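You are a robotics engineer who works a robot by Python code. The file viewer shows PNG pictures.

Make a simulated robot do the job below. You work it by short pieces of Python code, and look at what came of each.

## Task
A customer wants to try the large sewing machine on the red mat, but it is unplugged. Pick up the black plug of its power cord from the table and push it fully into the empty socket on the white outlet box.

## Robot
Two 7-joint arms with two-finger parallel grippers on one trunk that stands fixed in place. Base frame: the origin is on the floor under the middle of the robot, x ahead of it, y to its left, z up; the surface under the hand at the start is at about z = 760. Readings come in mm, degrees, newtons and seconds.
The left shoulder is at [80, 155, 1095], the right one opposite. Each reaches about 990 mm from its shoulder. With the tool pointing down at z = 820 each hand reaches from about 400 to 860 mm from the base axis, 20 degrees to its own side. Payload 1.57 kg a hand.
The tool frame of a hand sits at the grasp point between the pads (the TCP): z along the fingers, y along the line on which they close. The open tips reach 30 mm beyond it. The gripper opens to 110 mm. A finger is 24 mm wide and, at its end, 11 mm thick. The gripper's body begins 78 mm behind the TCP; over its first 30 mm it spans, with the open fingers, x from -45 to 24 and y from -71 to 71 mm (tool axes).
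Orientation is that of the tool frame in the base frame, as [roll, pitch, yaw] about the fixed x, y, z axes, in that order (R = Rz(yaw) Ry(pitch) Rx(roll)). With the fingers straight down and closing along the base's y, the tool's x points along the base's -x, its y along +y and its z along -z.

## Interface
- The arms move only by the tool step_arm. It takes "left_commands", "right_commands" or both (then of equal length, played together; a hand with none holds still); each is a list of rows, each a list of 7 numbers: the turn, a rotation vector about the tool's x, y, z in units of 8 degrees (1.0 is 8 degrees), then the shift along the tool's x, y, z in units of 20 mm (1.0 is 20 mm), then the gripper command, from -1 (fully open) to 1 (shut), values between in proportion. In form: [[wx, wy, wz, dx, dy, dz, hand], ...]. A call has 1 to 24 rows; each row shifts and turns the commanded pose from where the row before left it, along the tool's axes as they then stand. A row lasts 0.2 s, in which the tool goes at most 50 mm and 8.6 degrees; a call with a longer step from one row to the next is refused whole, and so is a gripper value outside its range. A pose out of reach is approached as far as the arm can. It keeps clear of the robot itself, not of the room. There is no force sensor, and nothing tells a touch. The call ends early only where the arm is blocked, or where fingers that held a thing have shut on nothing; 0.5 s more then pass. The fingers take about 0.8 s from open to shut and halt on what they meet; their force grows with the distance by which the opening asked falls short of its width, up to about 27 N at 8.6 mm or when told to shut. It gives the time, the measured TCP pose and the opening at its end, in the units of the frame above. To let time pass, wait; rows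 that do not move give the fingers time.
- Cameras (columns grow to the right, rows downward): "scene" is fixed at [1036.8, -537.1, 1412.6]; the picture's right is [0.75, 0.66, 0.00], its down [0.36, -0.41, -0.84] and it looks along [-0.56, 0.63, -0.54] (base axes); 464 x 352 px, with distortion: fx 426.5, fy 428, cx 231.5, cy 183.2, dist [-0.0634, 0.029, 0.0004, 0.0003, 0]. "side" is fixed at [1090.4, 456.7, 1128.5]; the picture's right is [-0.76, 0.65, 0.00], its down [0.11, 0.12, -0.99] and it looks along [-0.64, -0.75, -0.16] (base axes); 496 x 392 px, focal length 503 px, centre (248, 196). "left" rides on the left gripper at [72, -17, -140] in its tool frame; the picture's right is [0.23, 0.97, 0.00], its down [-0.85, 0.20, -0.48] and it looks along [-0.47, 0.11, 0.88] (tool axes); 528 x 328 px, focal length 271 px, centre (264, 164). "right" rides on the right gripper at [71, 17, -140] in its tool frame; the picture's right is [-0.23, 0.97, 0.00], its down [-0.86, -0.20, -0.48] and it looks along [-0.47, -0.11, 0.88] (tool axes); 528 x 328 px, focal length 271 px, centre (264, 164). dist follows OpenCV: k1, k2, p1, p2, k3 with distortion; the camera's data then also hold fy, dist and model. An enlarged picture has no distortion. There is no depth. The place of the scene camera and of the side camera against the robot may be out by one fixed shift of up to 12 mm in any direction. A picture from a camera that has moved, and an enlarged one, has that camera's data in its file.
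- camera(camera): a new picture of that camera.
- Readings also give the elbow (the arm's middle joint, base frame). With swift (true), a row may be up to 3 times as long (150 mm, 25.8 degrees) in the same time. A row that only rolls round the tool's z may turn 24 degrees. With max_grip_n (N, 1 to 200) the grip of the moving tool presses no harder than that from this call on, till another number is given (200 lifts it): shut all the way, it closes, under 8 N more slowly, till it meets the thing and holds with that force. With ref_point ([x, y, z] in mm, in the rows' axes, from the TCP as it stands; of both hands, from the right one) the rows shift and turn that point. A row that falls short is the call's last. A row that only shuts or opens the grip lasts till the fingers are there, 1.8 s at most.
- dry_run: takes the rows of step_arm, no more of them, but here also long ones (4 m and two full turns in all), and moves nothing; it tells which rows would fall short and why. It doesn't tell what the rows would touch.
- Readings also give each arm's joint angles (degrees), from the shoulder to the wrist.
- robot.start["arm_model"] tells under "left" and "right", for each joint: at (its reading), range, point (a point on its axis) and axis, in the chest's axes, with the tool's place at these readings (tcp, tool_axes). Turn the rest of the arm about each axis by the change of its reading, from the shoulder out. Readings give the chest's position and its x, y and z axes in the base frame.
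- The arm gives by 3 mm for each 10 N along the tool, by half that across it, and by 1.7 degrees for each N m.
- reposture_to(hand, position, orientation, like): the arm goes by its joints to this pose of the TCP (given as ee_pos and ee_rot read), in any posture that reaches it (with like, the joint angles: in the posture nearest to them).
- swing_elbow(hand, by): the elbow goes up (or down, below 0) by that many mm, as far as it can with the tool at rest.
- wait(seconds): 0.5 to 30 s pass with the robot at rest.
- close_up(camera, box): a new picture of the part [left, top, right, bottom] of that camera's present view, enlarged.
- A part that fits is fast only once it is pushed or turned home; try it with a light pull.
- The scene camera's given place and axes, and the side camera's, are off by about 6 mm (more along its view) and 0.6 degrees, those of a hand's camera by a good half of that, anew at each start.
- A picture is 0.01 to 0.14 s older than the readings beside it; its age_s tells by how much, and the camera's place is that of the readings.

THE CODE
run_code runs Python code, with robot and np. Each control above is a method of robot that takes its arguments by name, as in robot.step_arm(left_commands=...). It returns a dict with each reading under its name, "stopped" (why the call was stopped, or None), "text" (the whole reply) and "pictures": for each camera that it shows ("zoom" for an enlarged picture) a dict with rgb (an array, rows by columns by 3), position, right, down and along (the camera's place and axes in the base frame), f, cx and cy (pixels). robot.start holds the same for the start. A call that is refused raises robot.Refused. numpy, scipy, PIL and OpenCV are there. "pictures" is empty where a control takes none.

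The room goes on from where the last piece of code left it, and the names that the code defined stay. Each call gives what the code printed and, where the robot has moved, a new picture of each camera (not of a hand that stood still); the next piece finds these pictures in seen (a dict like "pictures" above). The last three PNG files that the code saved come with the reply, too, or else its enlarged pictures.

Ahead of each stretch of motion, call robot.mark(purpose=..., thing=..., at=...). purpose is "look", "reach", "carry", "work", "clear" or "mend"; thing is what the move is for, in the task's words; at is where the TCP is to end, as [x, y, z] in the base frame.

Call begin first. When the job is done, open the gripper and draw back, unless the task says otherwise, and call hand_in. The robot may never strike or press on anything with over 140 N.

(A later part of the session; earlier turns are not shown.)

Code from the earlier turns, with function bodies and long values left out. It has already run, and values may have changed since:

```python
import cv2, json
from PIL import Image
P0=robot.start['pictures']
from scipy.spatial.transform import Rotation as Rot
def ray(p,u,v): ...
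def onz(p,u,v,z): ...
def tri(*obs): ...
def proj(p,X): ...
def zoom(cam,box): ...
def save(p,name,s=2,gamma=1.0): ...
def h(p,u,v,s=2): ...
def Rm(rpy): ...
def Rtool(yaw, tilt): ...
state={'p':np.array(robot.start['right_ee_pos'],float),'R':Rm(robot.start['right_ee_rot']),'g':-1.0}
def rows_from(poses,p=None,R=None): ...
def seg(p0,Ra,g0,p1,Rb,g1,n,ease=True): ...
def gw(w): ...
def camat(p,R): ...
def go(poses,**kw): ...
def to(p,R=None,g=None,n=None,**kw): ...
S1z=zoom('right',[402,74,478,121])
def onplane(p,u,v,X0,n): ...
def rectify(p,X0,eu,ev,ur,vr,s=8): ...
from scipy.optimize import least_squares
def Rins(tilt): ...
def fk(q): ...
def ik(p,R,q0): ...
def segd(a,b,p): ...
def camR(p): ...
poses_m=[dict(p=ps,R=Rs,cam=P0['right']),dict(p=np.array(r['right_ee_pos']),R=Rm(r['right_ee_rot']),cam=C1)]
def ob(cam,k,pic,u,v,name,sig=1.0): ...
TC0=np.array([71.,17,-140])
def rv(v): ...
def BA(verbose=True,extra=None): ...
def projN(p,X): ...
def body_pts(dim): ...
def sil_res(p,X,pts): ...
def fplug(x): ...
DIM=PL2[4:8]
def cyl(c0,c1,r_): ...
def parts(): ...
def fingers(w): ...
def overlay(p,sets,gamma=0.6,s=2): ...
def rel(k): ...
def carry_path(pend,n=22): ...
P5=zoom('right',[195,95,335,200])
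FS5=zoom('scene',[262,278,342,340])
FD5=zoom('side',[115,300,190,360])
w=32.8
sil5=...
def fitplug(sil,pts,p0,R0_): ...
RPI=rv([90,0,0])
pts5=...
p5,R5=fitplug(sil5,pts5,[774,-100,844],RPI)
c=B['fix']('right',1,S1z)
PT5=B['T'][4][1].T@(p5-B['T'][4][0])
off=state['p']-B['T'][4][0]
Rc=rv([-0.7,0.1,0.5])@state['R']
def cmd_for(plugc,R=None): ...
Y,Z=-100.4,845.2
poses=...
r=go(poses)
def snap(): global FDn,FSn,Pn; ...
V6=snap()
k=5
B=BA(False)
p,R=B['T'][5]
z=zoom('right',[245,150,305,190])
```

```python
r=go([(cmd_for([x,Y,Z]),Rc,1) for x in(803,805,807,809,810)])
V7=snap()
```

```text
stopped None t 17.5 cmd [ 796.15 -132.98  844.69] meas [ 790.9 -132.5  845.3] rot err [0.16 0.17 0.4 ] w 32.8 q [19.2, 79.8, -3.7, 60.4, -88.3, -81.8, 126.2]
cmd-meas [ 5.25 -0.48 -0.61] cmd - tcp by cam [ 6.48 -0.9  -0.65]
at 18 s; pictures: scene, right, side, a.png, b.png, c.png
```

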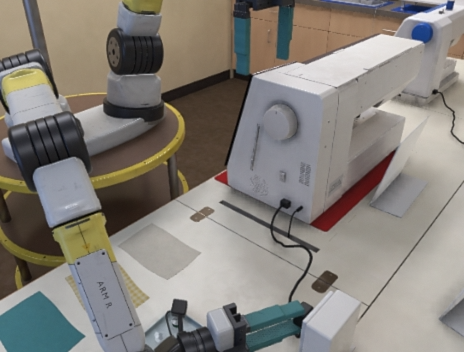

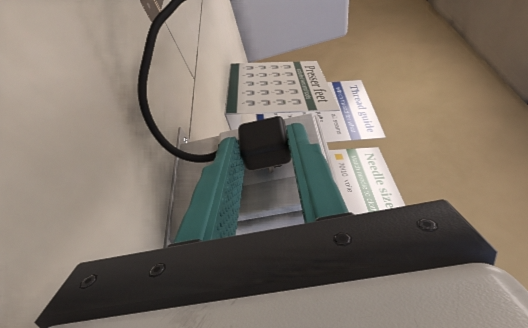

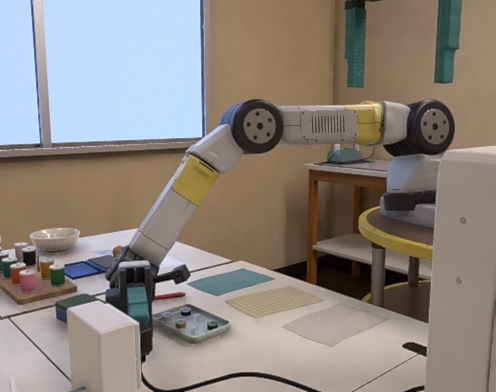

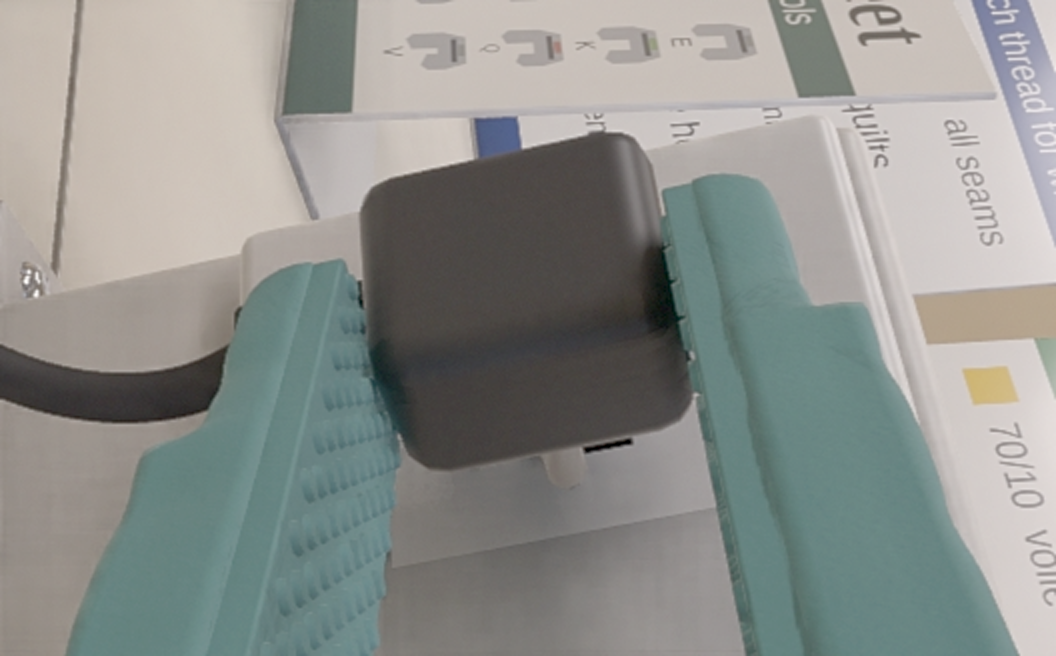

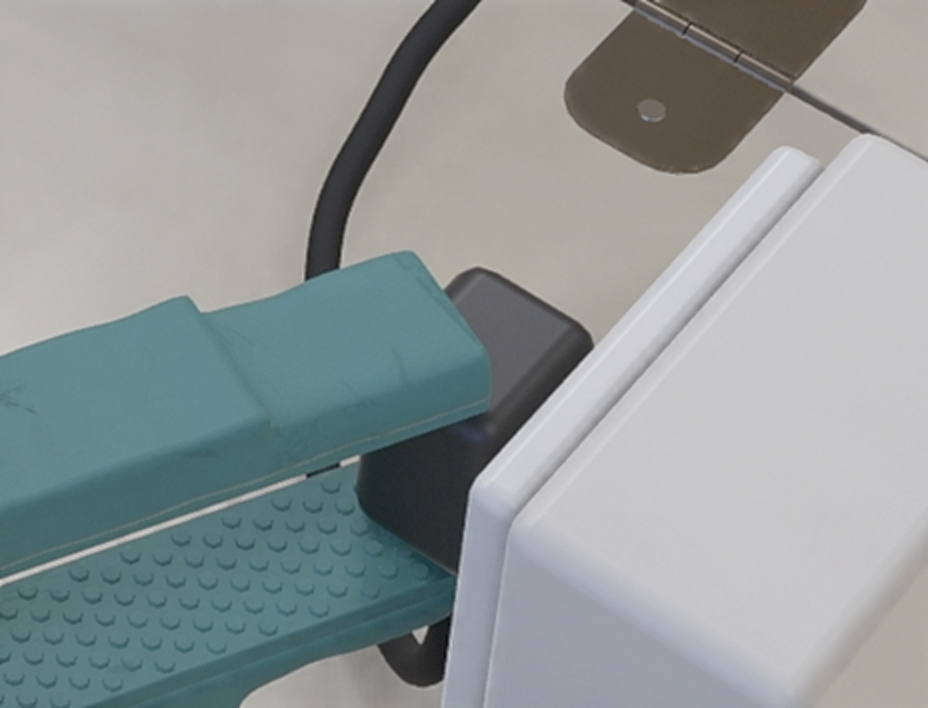

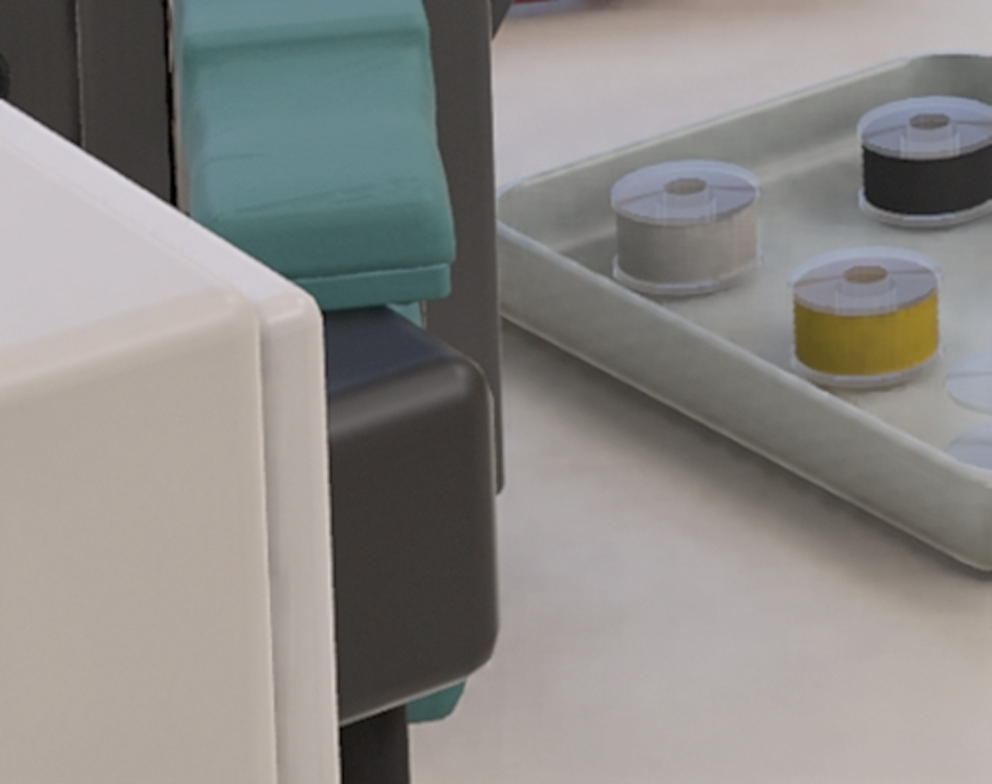

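```python
def track(A,Bp,box):
    x0,y0,x1,y1=[v//2 for v in box]
    a=cv2.resize(A['rgb'][y0:y1,x0:x1],None,fx=4,fy=4,interpolation=cv2.INTER_CUBIC);b=cv2.resize(Bp['rgb'],None,fx=4,fy=4,interpolation=cv2.INTER_CUBIC)
    m=cv2.matchTemplate(b,a,cv2.TM_CCOEFF_NORMED);_,v,_,l=cv2.minMaxLoc(m);return np.array(l)/4-[x0,y0],v
cs=B['fix']('scene',0,V6[1]);cd=B['fix']('side',0,V6[2]);p6=B['T'][5][0]+B['T'][5][1]@PT5
def where(V):
    d1,v1=track(V6[1],V[1],(424,236,500,290));d2,v2=track(V6[2],V[2],(470,330,545,410))
    A=p6+[-10,13,16]
    f=lambda d:np.r_[projN(cs,(A+d)[None])[0]-projN(cs,A[None])[0]-d1,projN(cd,(A+d)[None])[0]-projN(cd,A[None])[0]-d2]
    s=least_squares(f,[1,1,1.]);print('plug centre',p6+s.x,s.fun,v1,v2)
where(V7)
r=go([(cmd_for([x,Y,Z]),Rc,1) for x in(811.5,813,814)])
V8=snap();where(V8)
```

```text
plug centre [ 807.78 -100.19  844.77] [-0.12 -0.2  -0.12  0.1 ] 0.9986277222633362 0.9918529391288757
stopped None t 18.3 cmd [ 800.15 -132.98  844.69] meas [ 795.7 -132.4  846. ] rot err [0.39 0.17 0.7 ] w 32.8 q [19.1, 80.4, -3.7, 58.9, -88.5, -82.0, 127.0]
cmd-meas [ 4.45 -0.58 -1.31] cmd - tcp by cam [ 6.27 -0.33  0.69]
plug centre [ 810.17 -100.29  844.79] [ 0.03  0.05  0.03 -0.02] 0.9978926777839661 0.9932798147201538
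at 18 s; pictures: scene, side, a.png, b.png, c.png
```

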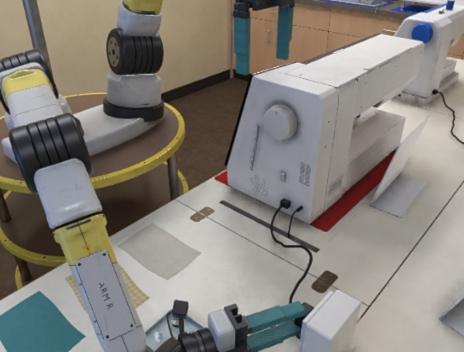

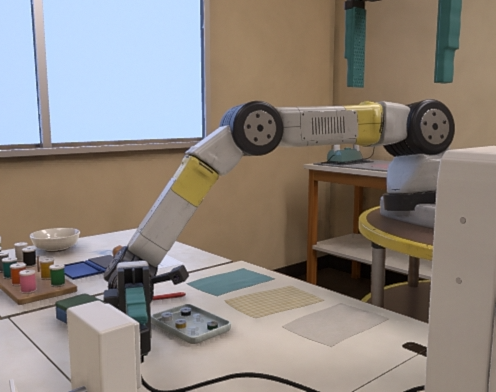

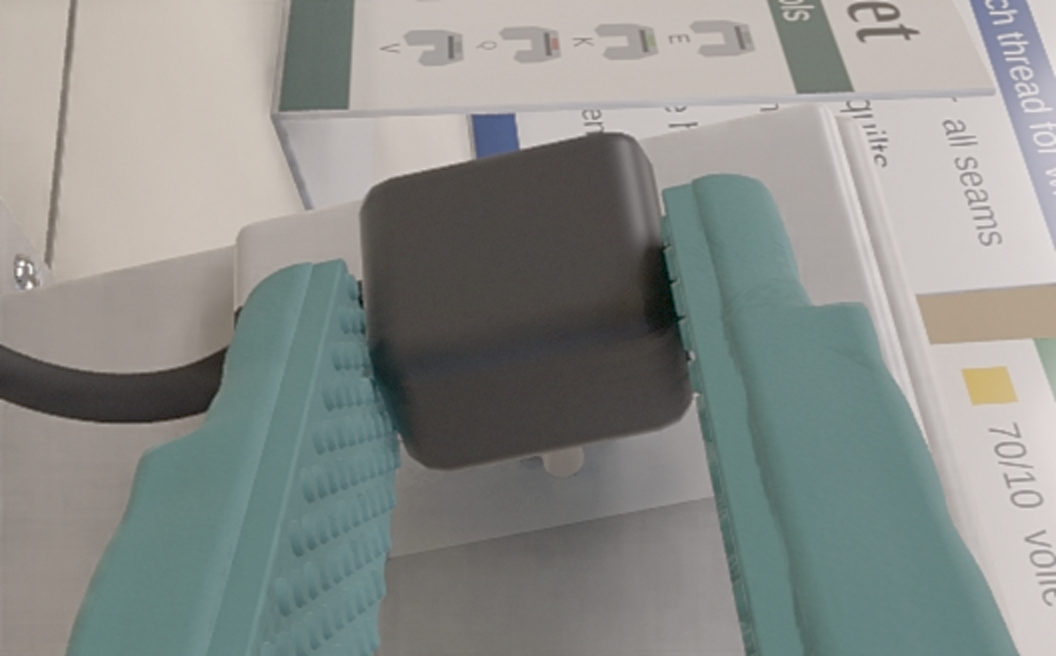

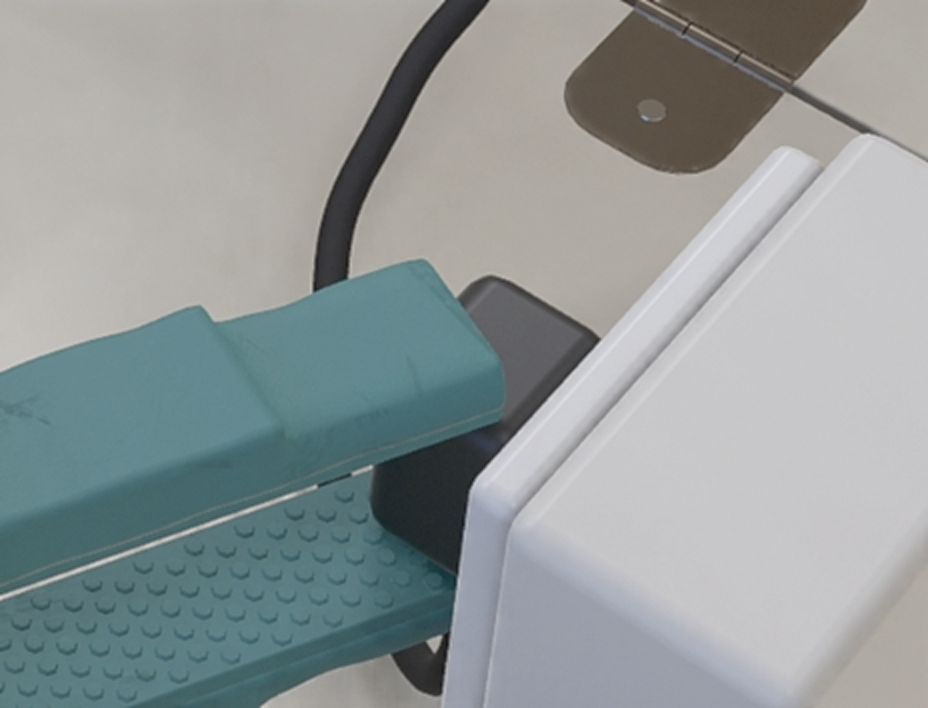

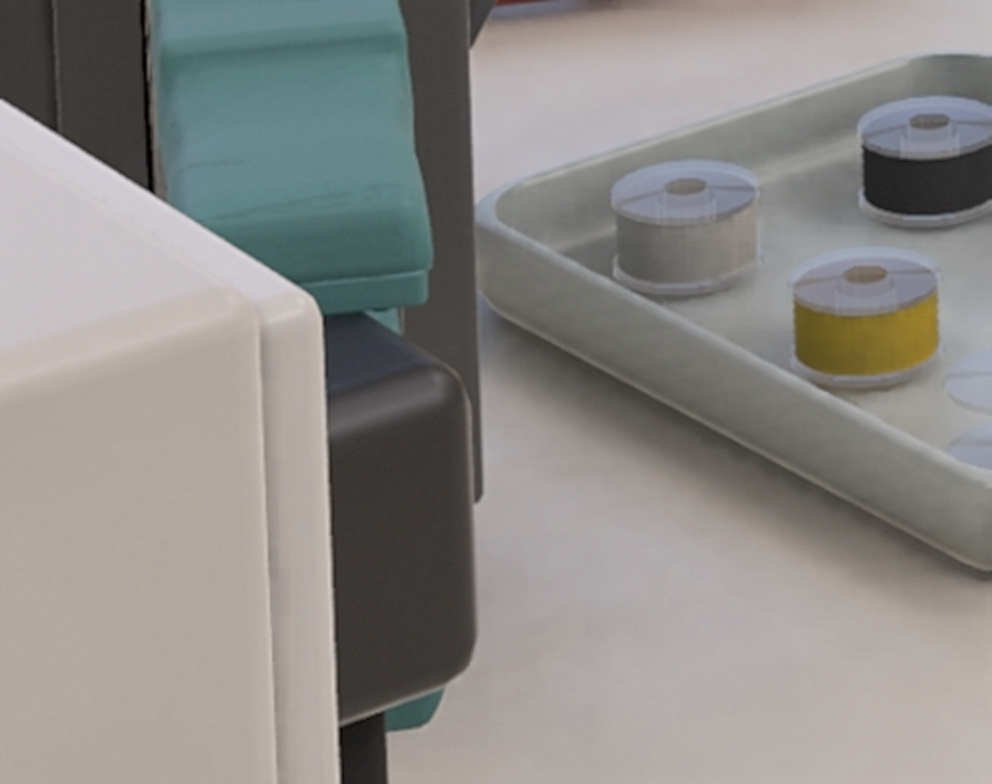

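```python
r=go([(cmd_for([x,Y+0.3,Z]),Rc,1) for x in(816,818,820,821.5,823,824)])
V9=snap();where(V9);print(track(V6[0],V9[0],(560,110,660,185)),track(V6[0],V9[0],(410,420,500,480)))
```

```text
stopped None t 19.6 cmd [ 810.15 -132.68  844.69] meas [ 801.3 -131.8  844.9] rot err [ 0.48 -0.32  1.3 ] w 32.8 q [19.1, 82.2, -3.7, 54.8, -88.9, -82.5, 129.2]
cmd-meas [ 8.85 -0.88 -0.21] cmd - tcp by cam [11.53 -0.06  0.56]
plug centre [ 816.47 -100.69  844.64] [-0.1  -0.16 -0.1   0.08] 0.9943358302116394 0.9887843132019043
(array([0.25, 0.  ]), 0.9587681889533997) (array([-0.25, -1.25]), 0.9598028659820557)
at 20 s; pictures: scene, right, side, a.png, b.png, c.png
```

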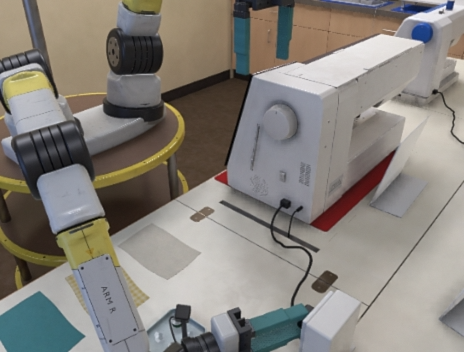

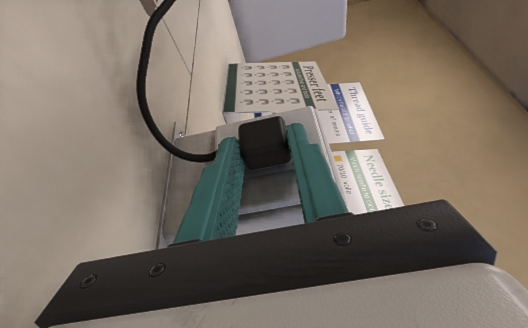

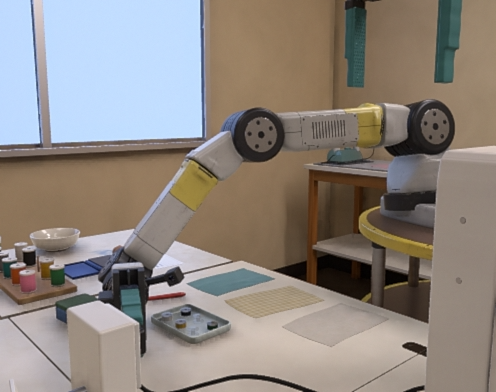

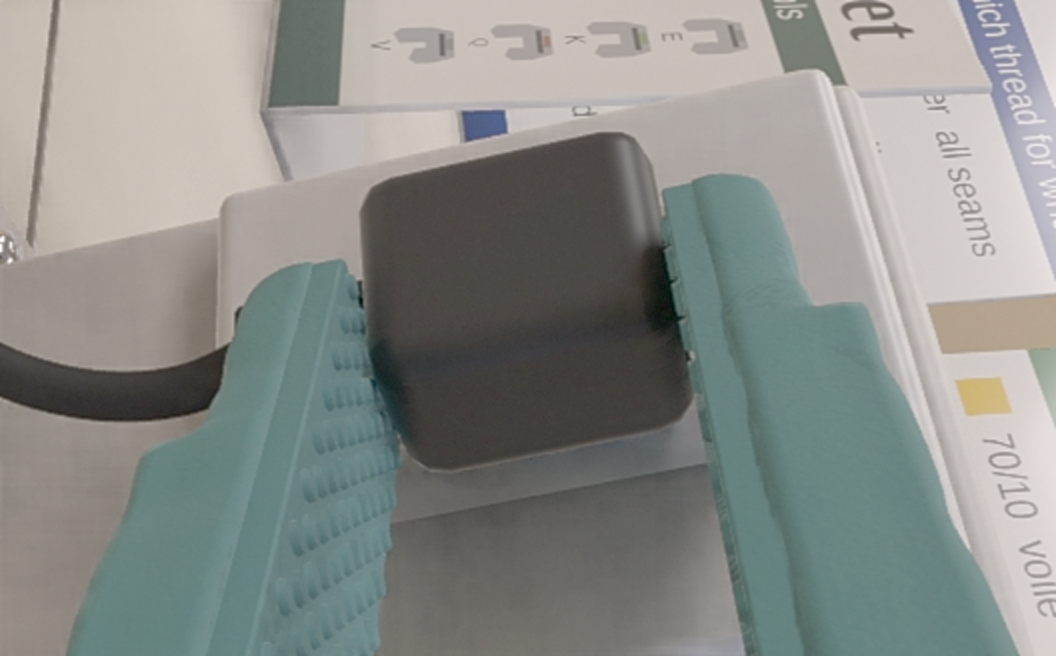

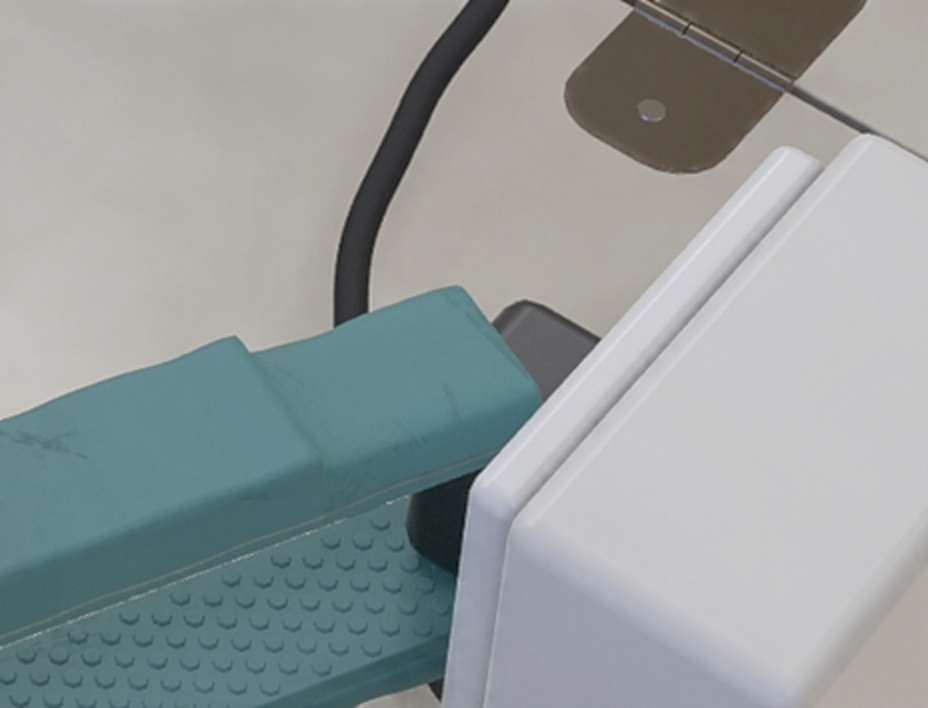

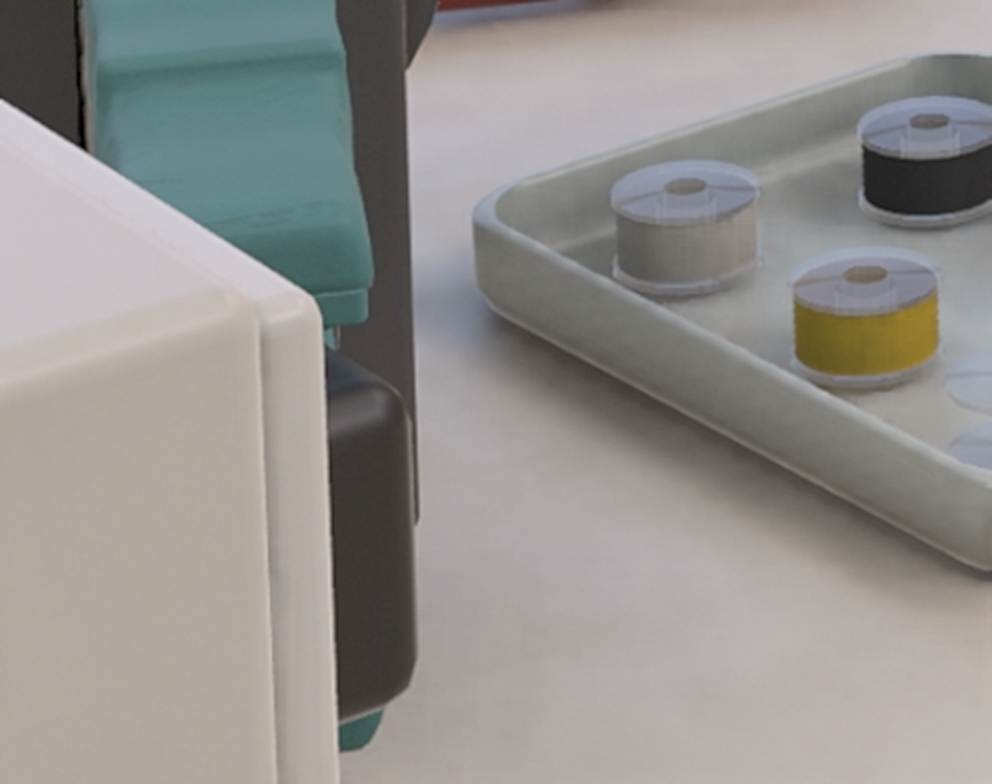

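```python
r=go([(cmd_for([x,Y+0.6,Z]),Rc,1) for x in(825.2,826.3,827)])
V10=snap();where(V10);print(track(V6[0],V10[0],(560,110,660,185)),track(V6[0],V10[0],(410,420,500,480)))
```

```text
stopped None t 20.3 cmd [ 813.15 -132.38  844.69] meas [ 801.6 -131.9  844.8] rot err [ 0.61 -0.04  1.5 ] w 32.8 q [19.0, 82.6, -3.8, 54.0, -89.1, -82.7, 129.9]
cmd-meas [11.55 -0.48 -0.11] cmd - tcp by cam [12.24  1.07  1.43]
plug centre [ 816.47 -100.7   844.58] [-0.14 -0.23 -0.14  0.11] 0.9939399361610413 0.9904538989067078
(array([ 0.25, -0.25]), 0.9598796367645264) (array([ 0.  , -1.25]), 0.9568872451782227)
at 20 s; pictures: scene, side, a.png, b.png, c.png
```

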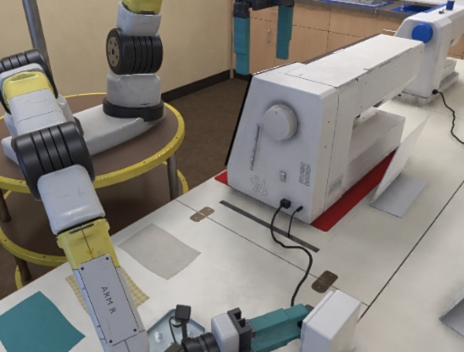

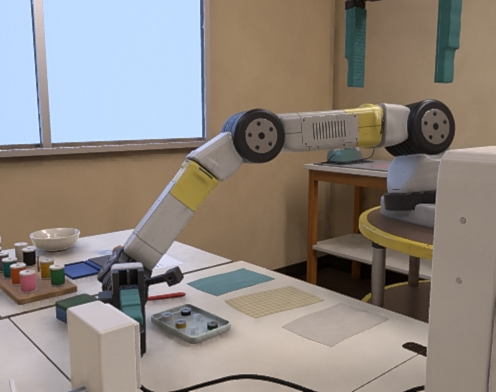

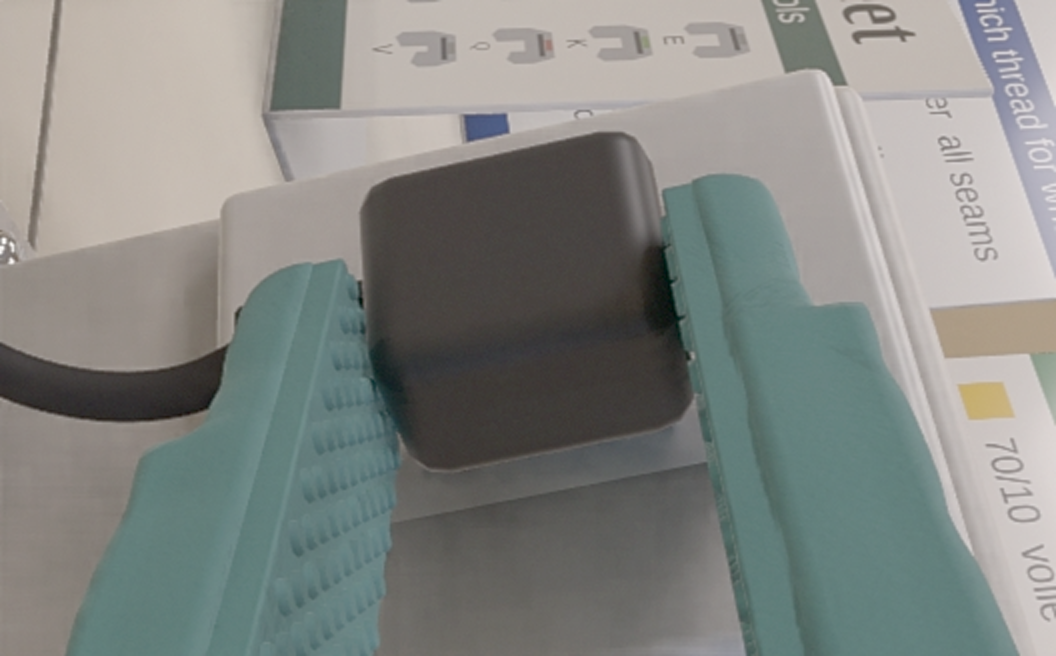

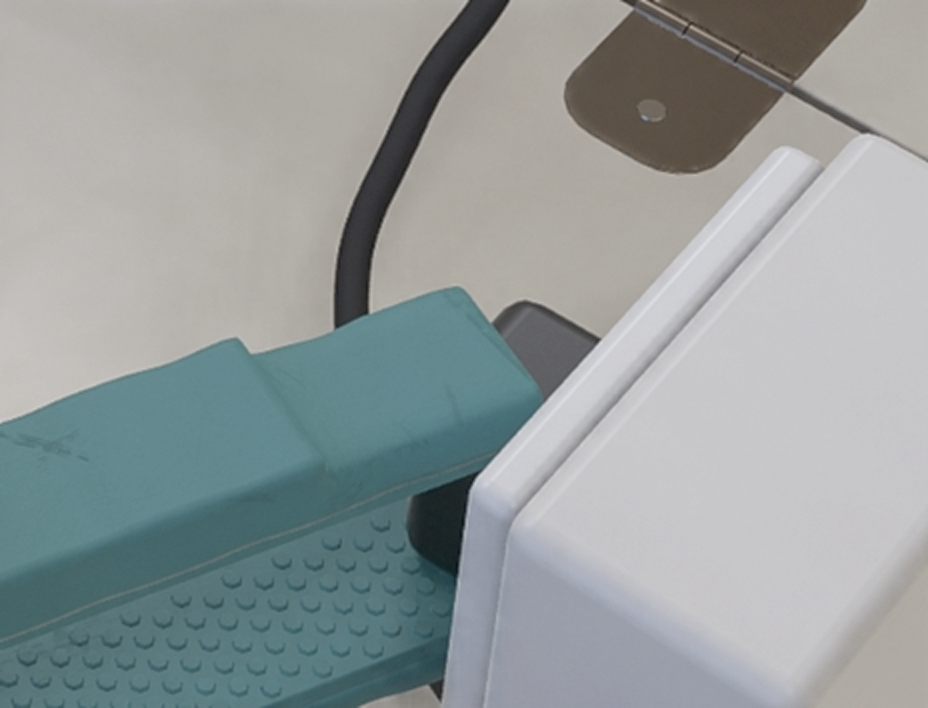

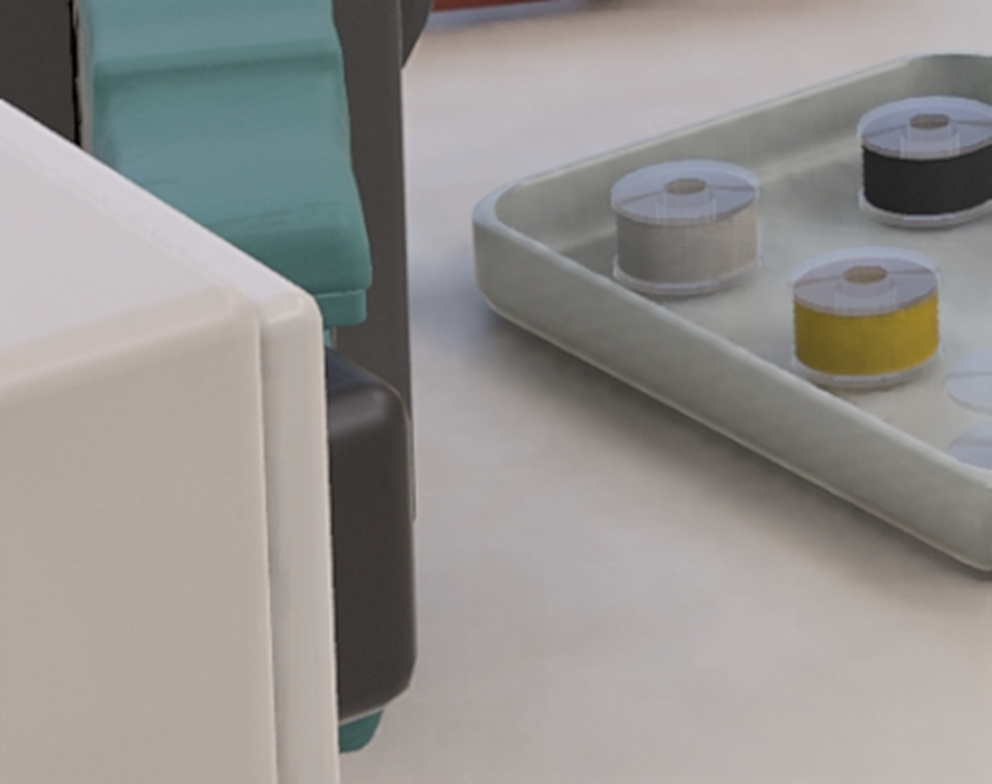

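```python
robot.mark(purpose='work',thing='black plug in the socket (light pull to check)',at=[float(v) for v in (cmd_for([815,Y,Z])-off).round()])
r=go([(cmd_for([x,Y-0.2,Z-0.1]),Rc,1) for x in(823,819,816.5,815.1)])
V11=snap();where(V11);print(track(V6[0],V11[0],(560,110,660,185)),track(V6[0],V11[0],(410,420,500,480)))
```

```text
stopped None t 21.4 cmd [ 801.25 -133.18  844.59] meas [ 801.2 -131.9  845.2] rot err [ 0.16 -0.05  0.1 ] w 32.8 q [19.0, 80.7, -3.6, 58.0, -88.0, -81.5, 127.5]
cmd-meas [ 0.05 -1.28 -0.61] cmd - tcp by cam [ 1.51 -1.45  1.06]
plug centre [ 816.87 -100.    844.62] [-0.17 -0.27 -0.17  0.13] 0.9972934722900391 0.9895468950271606
(array([ 0.  , -0.25]), 0.9675174355506897) (array([ 0., -1.]), 0.9688456654548645)
at 21 s; pictures: scene, side, a.png, b.png, c.png
```

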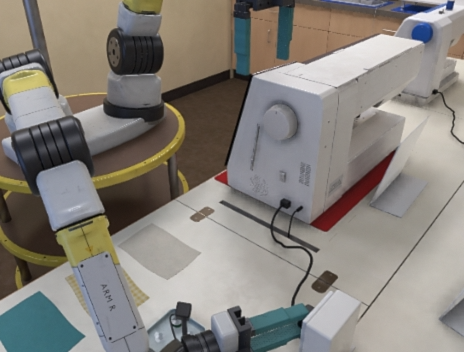

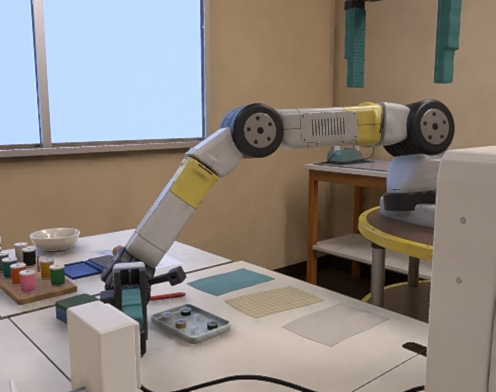

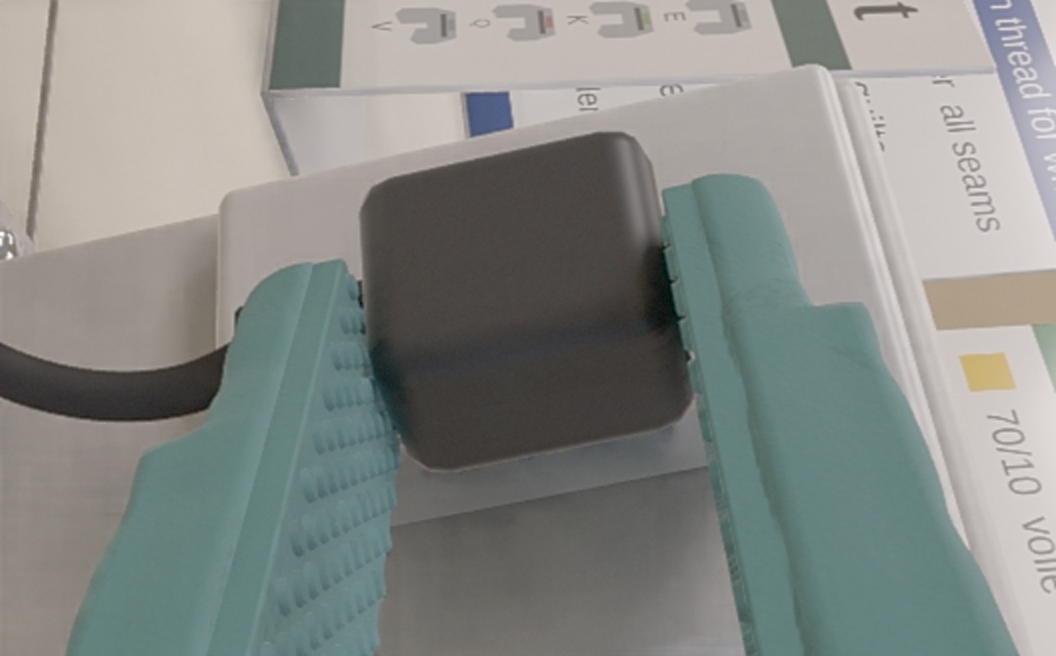

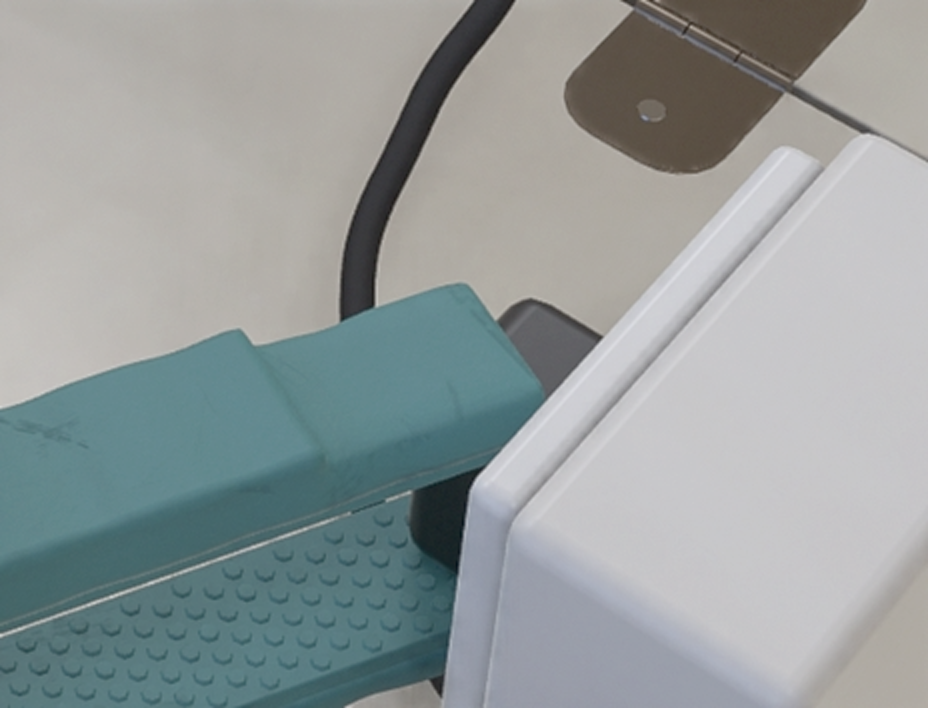

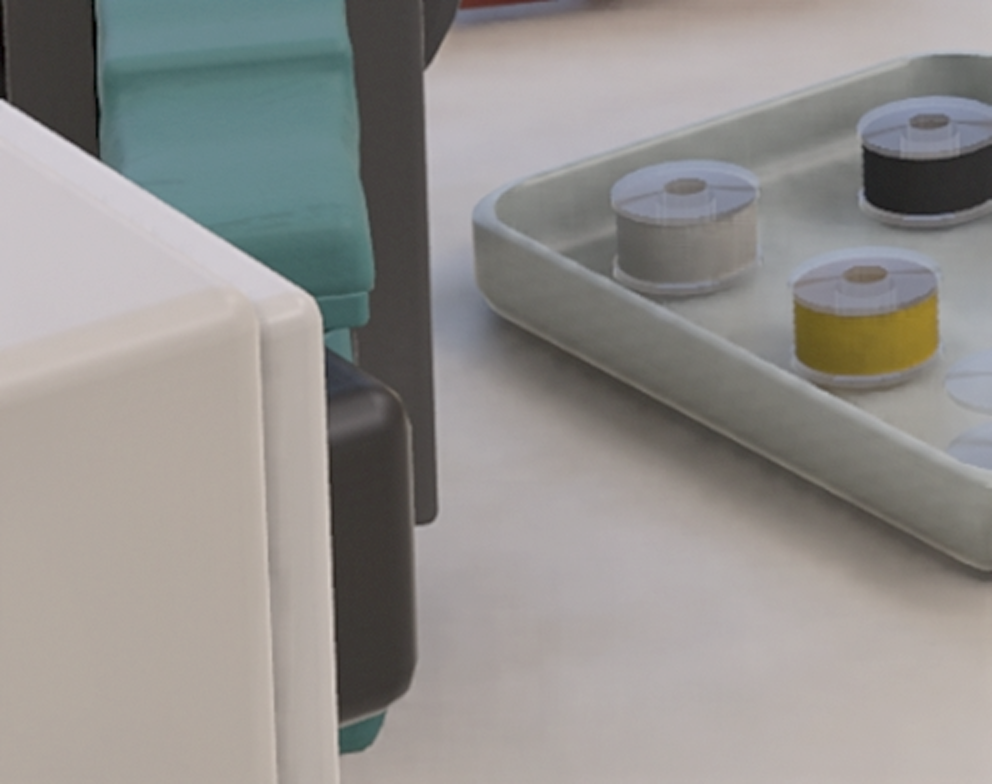

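```python
p0=cmd_for([816.3,Y-0.2,Z-0.1]);zt=Rc[:,2]
out=[(p0,Rc,gw(46))]*4
for back,up,wd in((6,0,46),(18,1,48),(34,8,54),(50,24,66),(63,46,82),(72,68,98),(78,84,110),(80,90,110)):
    out.append((p0-back*zt+[0,0,up],Rc,gw(wd)))
print(robot.dry_run(right_commands=rows_from(out))['text'])
robot.mark(purpose='clear',thing='black plug in the socket',at=[float(v) for v in (out[-1][0]-off).round()])
r=go([out[0],out[1]]+out[4:])
V12=snap();where(V12)
E=zoom('right',[120,30,330,190]);save(E,'a.png',2,0.7)
```

```text
every row is in reach
stopped None t 24.2 cmd [ 766.75 -204.77  935.52] meas [ 764.8 -202.5  936.1] rot err [ 0.16  0.17 -0.  ] w 110.1 q [23.0, 67.0, -6.3, 70.4, -91.0, -86.9, 128.5]
cmd-meas [ 1.95 -2.27 -0.58] cmd - tcp by cam [ 3.73 -1.42  1.49]
plug centre [787.84 -87.06 856.47] [ -54.97 -101.72  -57.48   47.96] 0.9965992569923401 0.7394260764122009
at 24 s; pictures: scene, right, side, b.png, c.png, a.png
```

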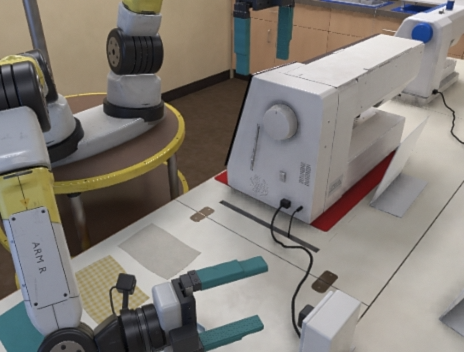

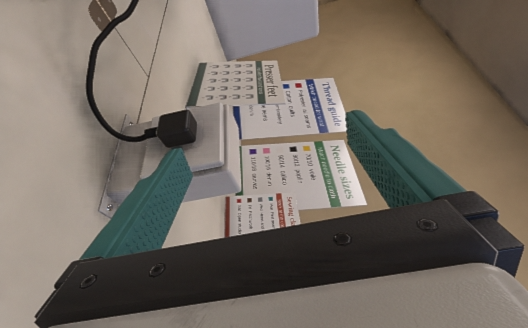

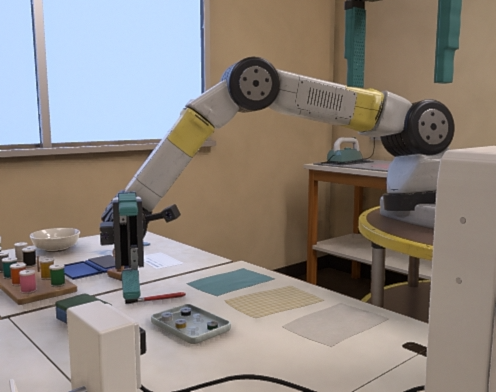

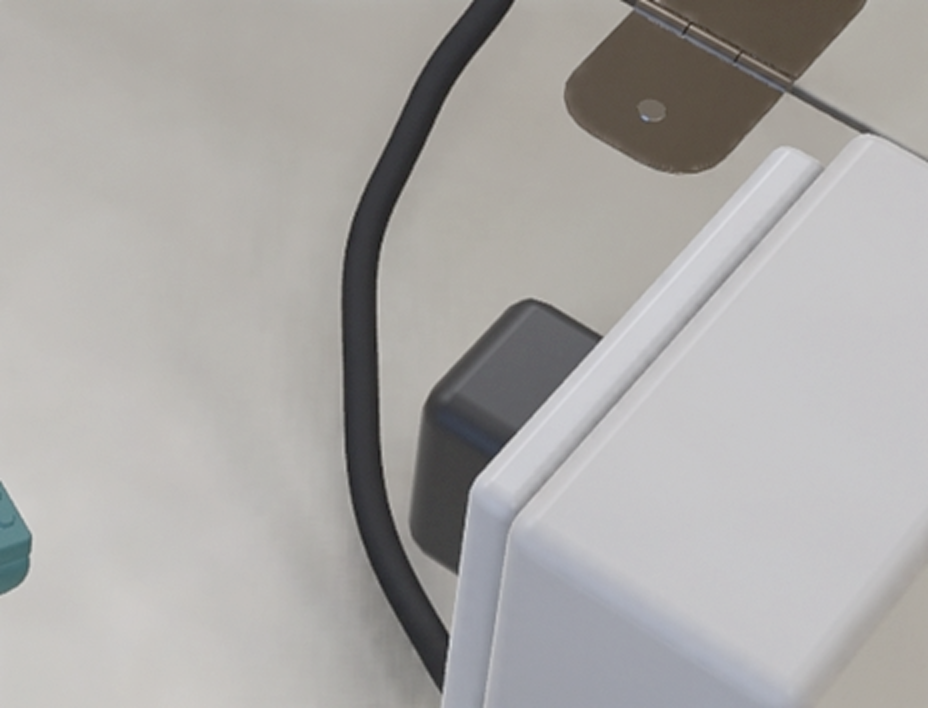

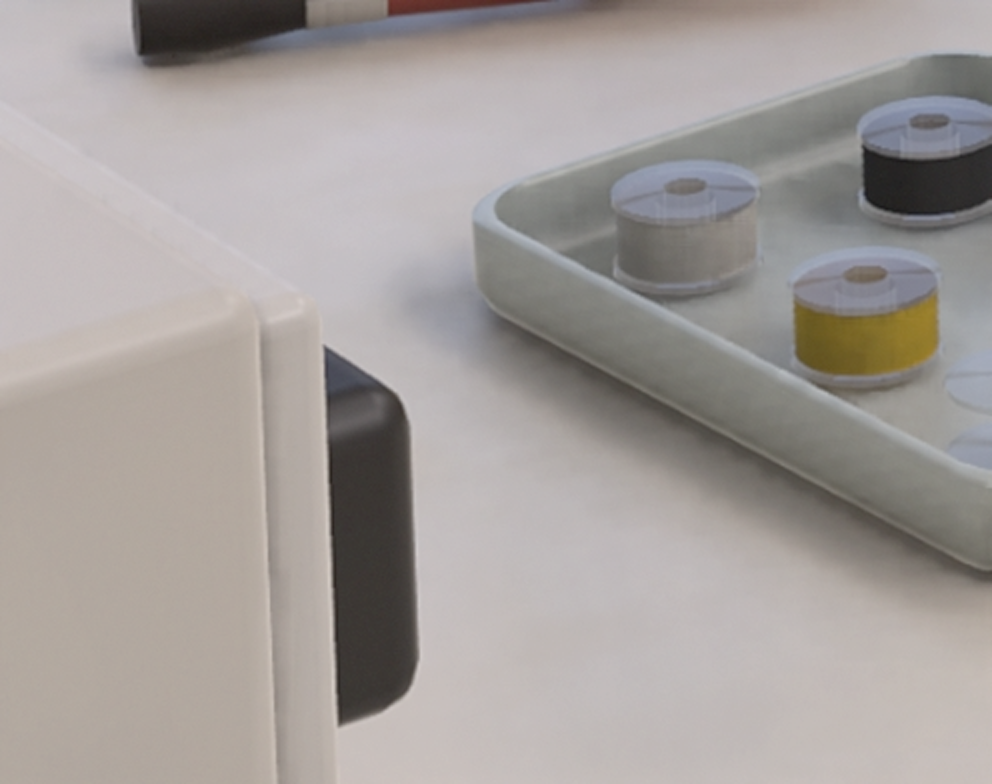

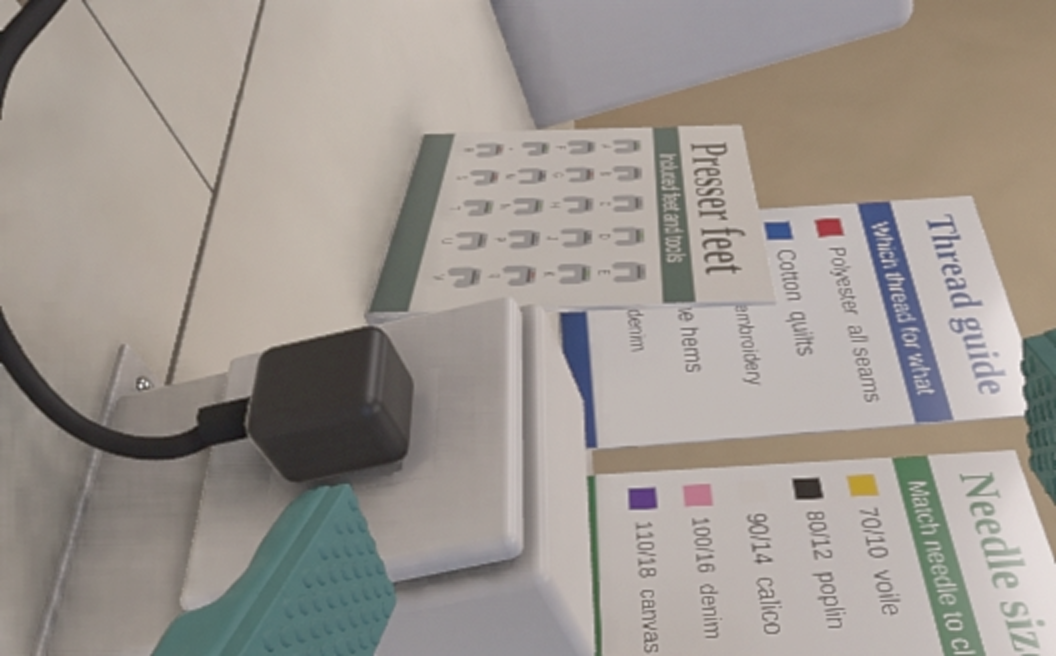

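```python
print(track(V11[1],V12[1],(512,288,590,335)),track(V11[2],V12[2],(334,385,404,690)))
a=robot.camera(camera='scene')['pictures']['scene']['rgb'];b=robot.camera(camera='side')['pictures']['side']['rgb']
Image.fromarray(np.hstack([P0['scene']['rgb'],a])).save('a.png');Image.fromarray(np.hstack([P0['side']['rgb'],b])).save('b.png')
save(zoom('right',[130,95,230,160]),'c.png',2,0.7)
```

```text
(array([-0.25,  0.  ]), 0.9988484382629395) (array([-0.25,  3.75]), 0.7863150835037231)
at 24 s; pictures: a.png, b.png, c.png
```

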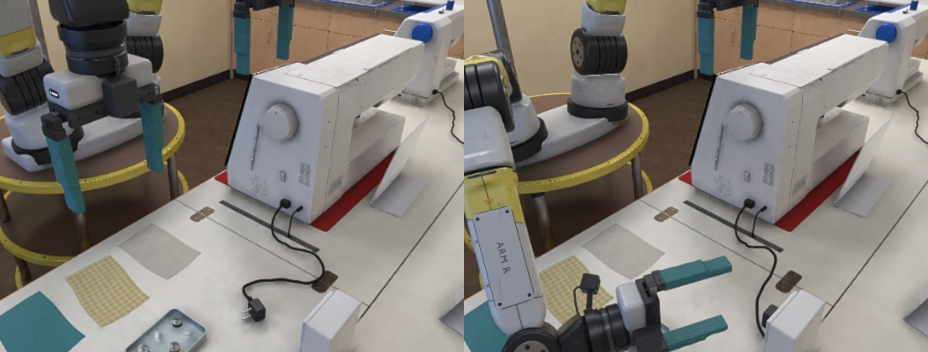

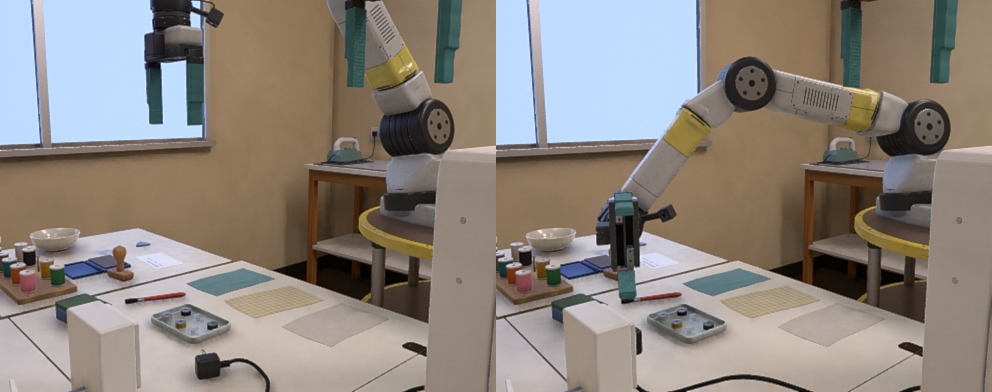

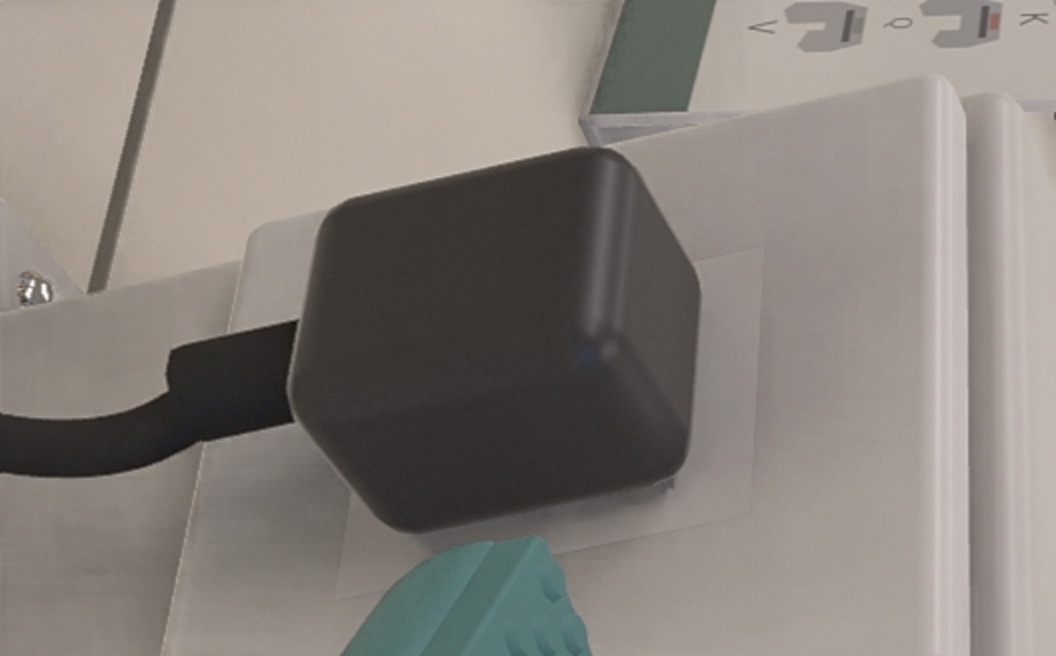

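Request:
hand_in()

```text
Handed in.
```

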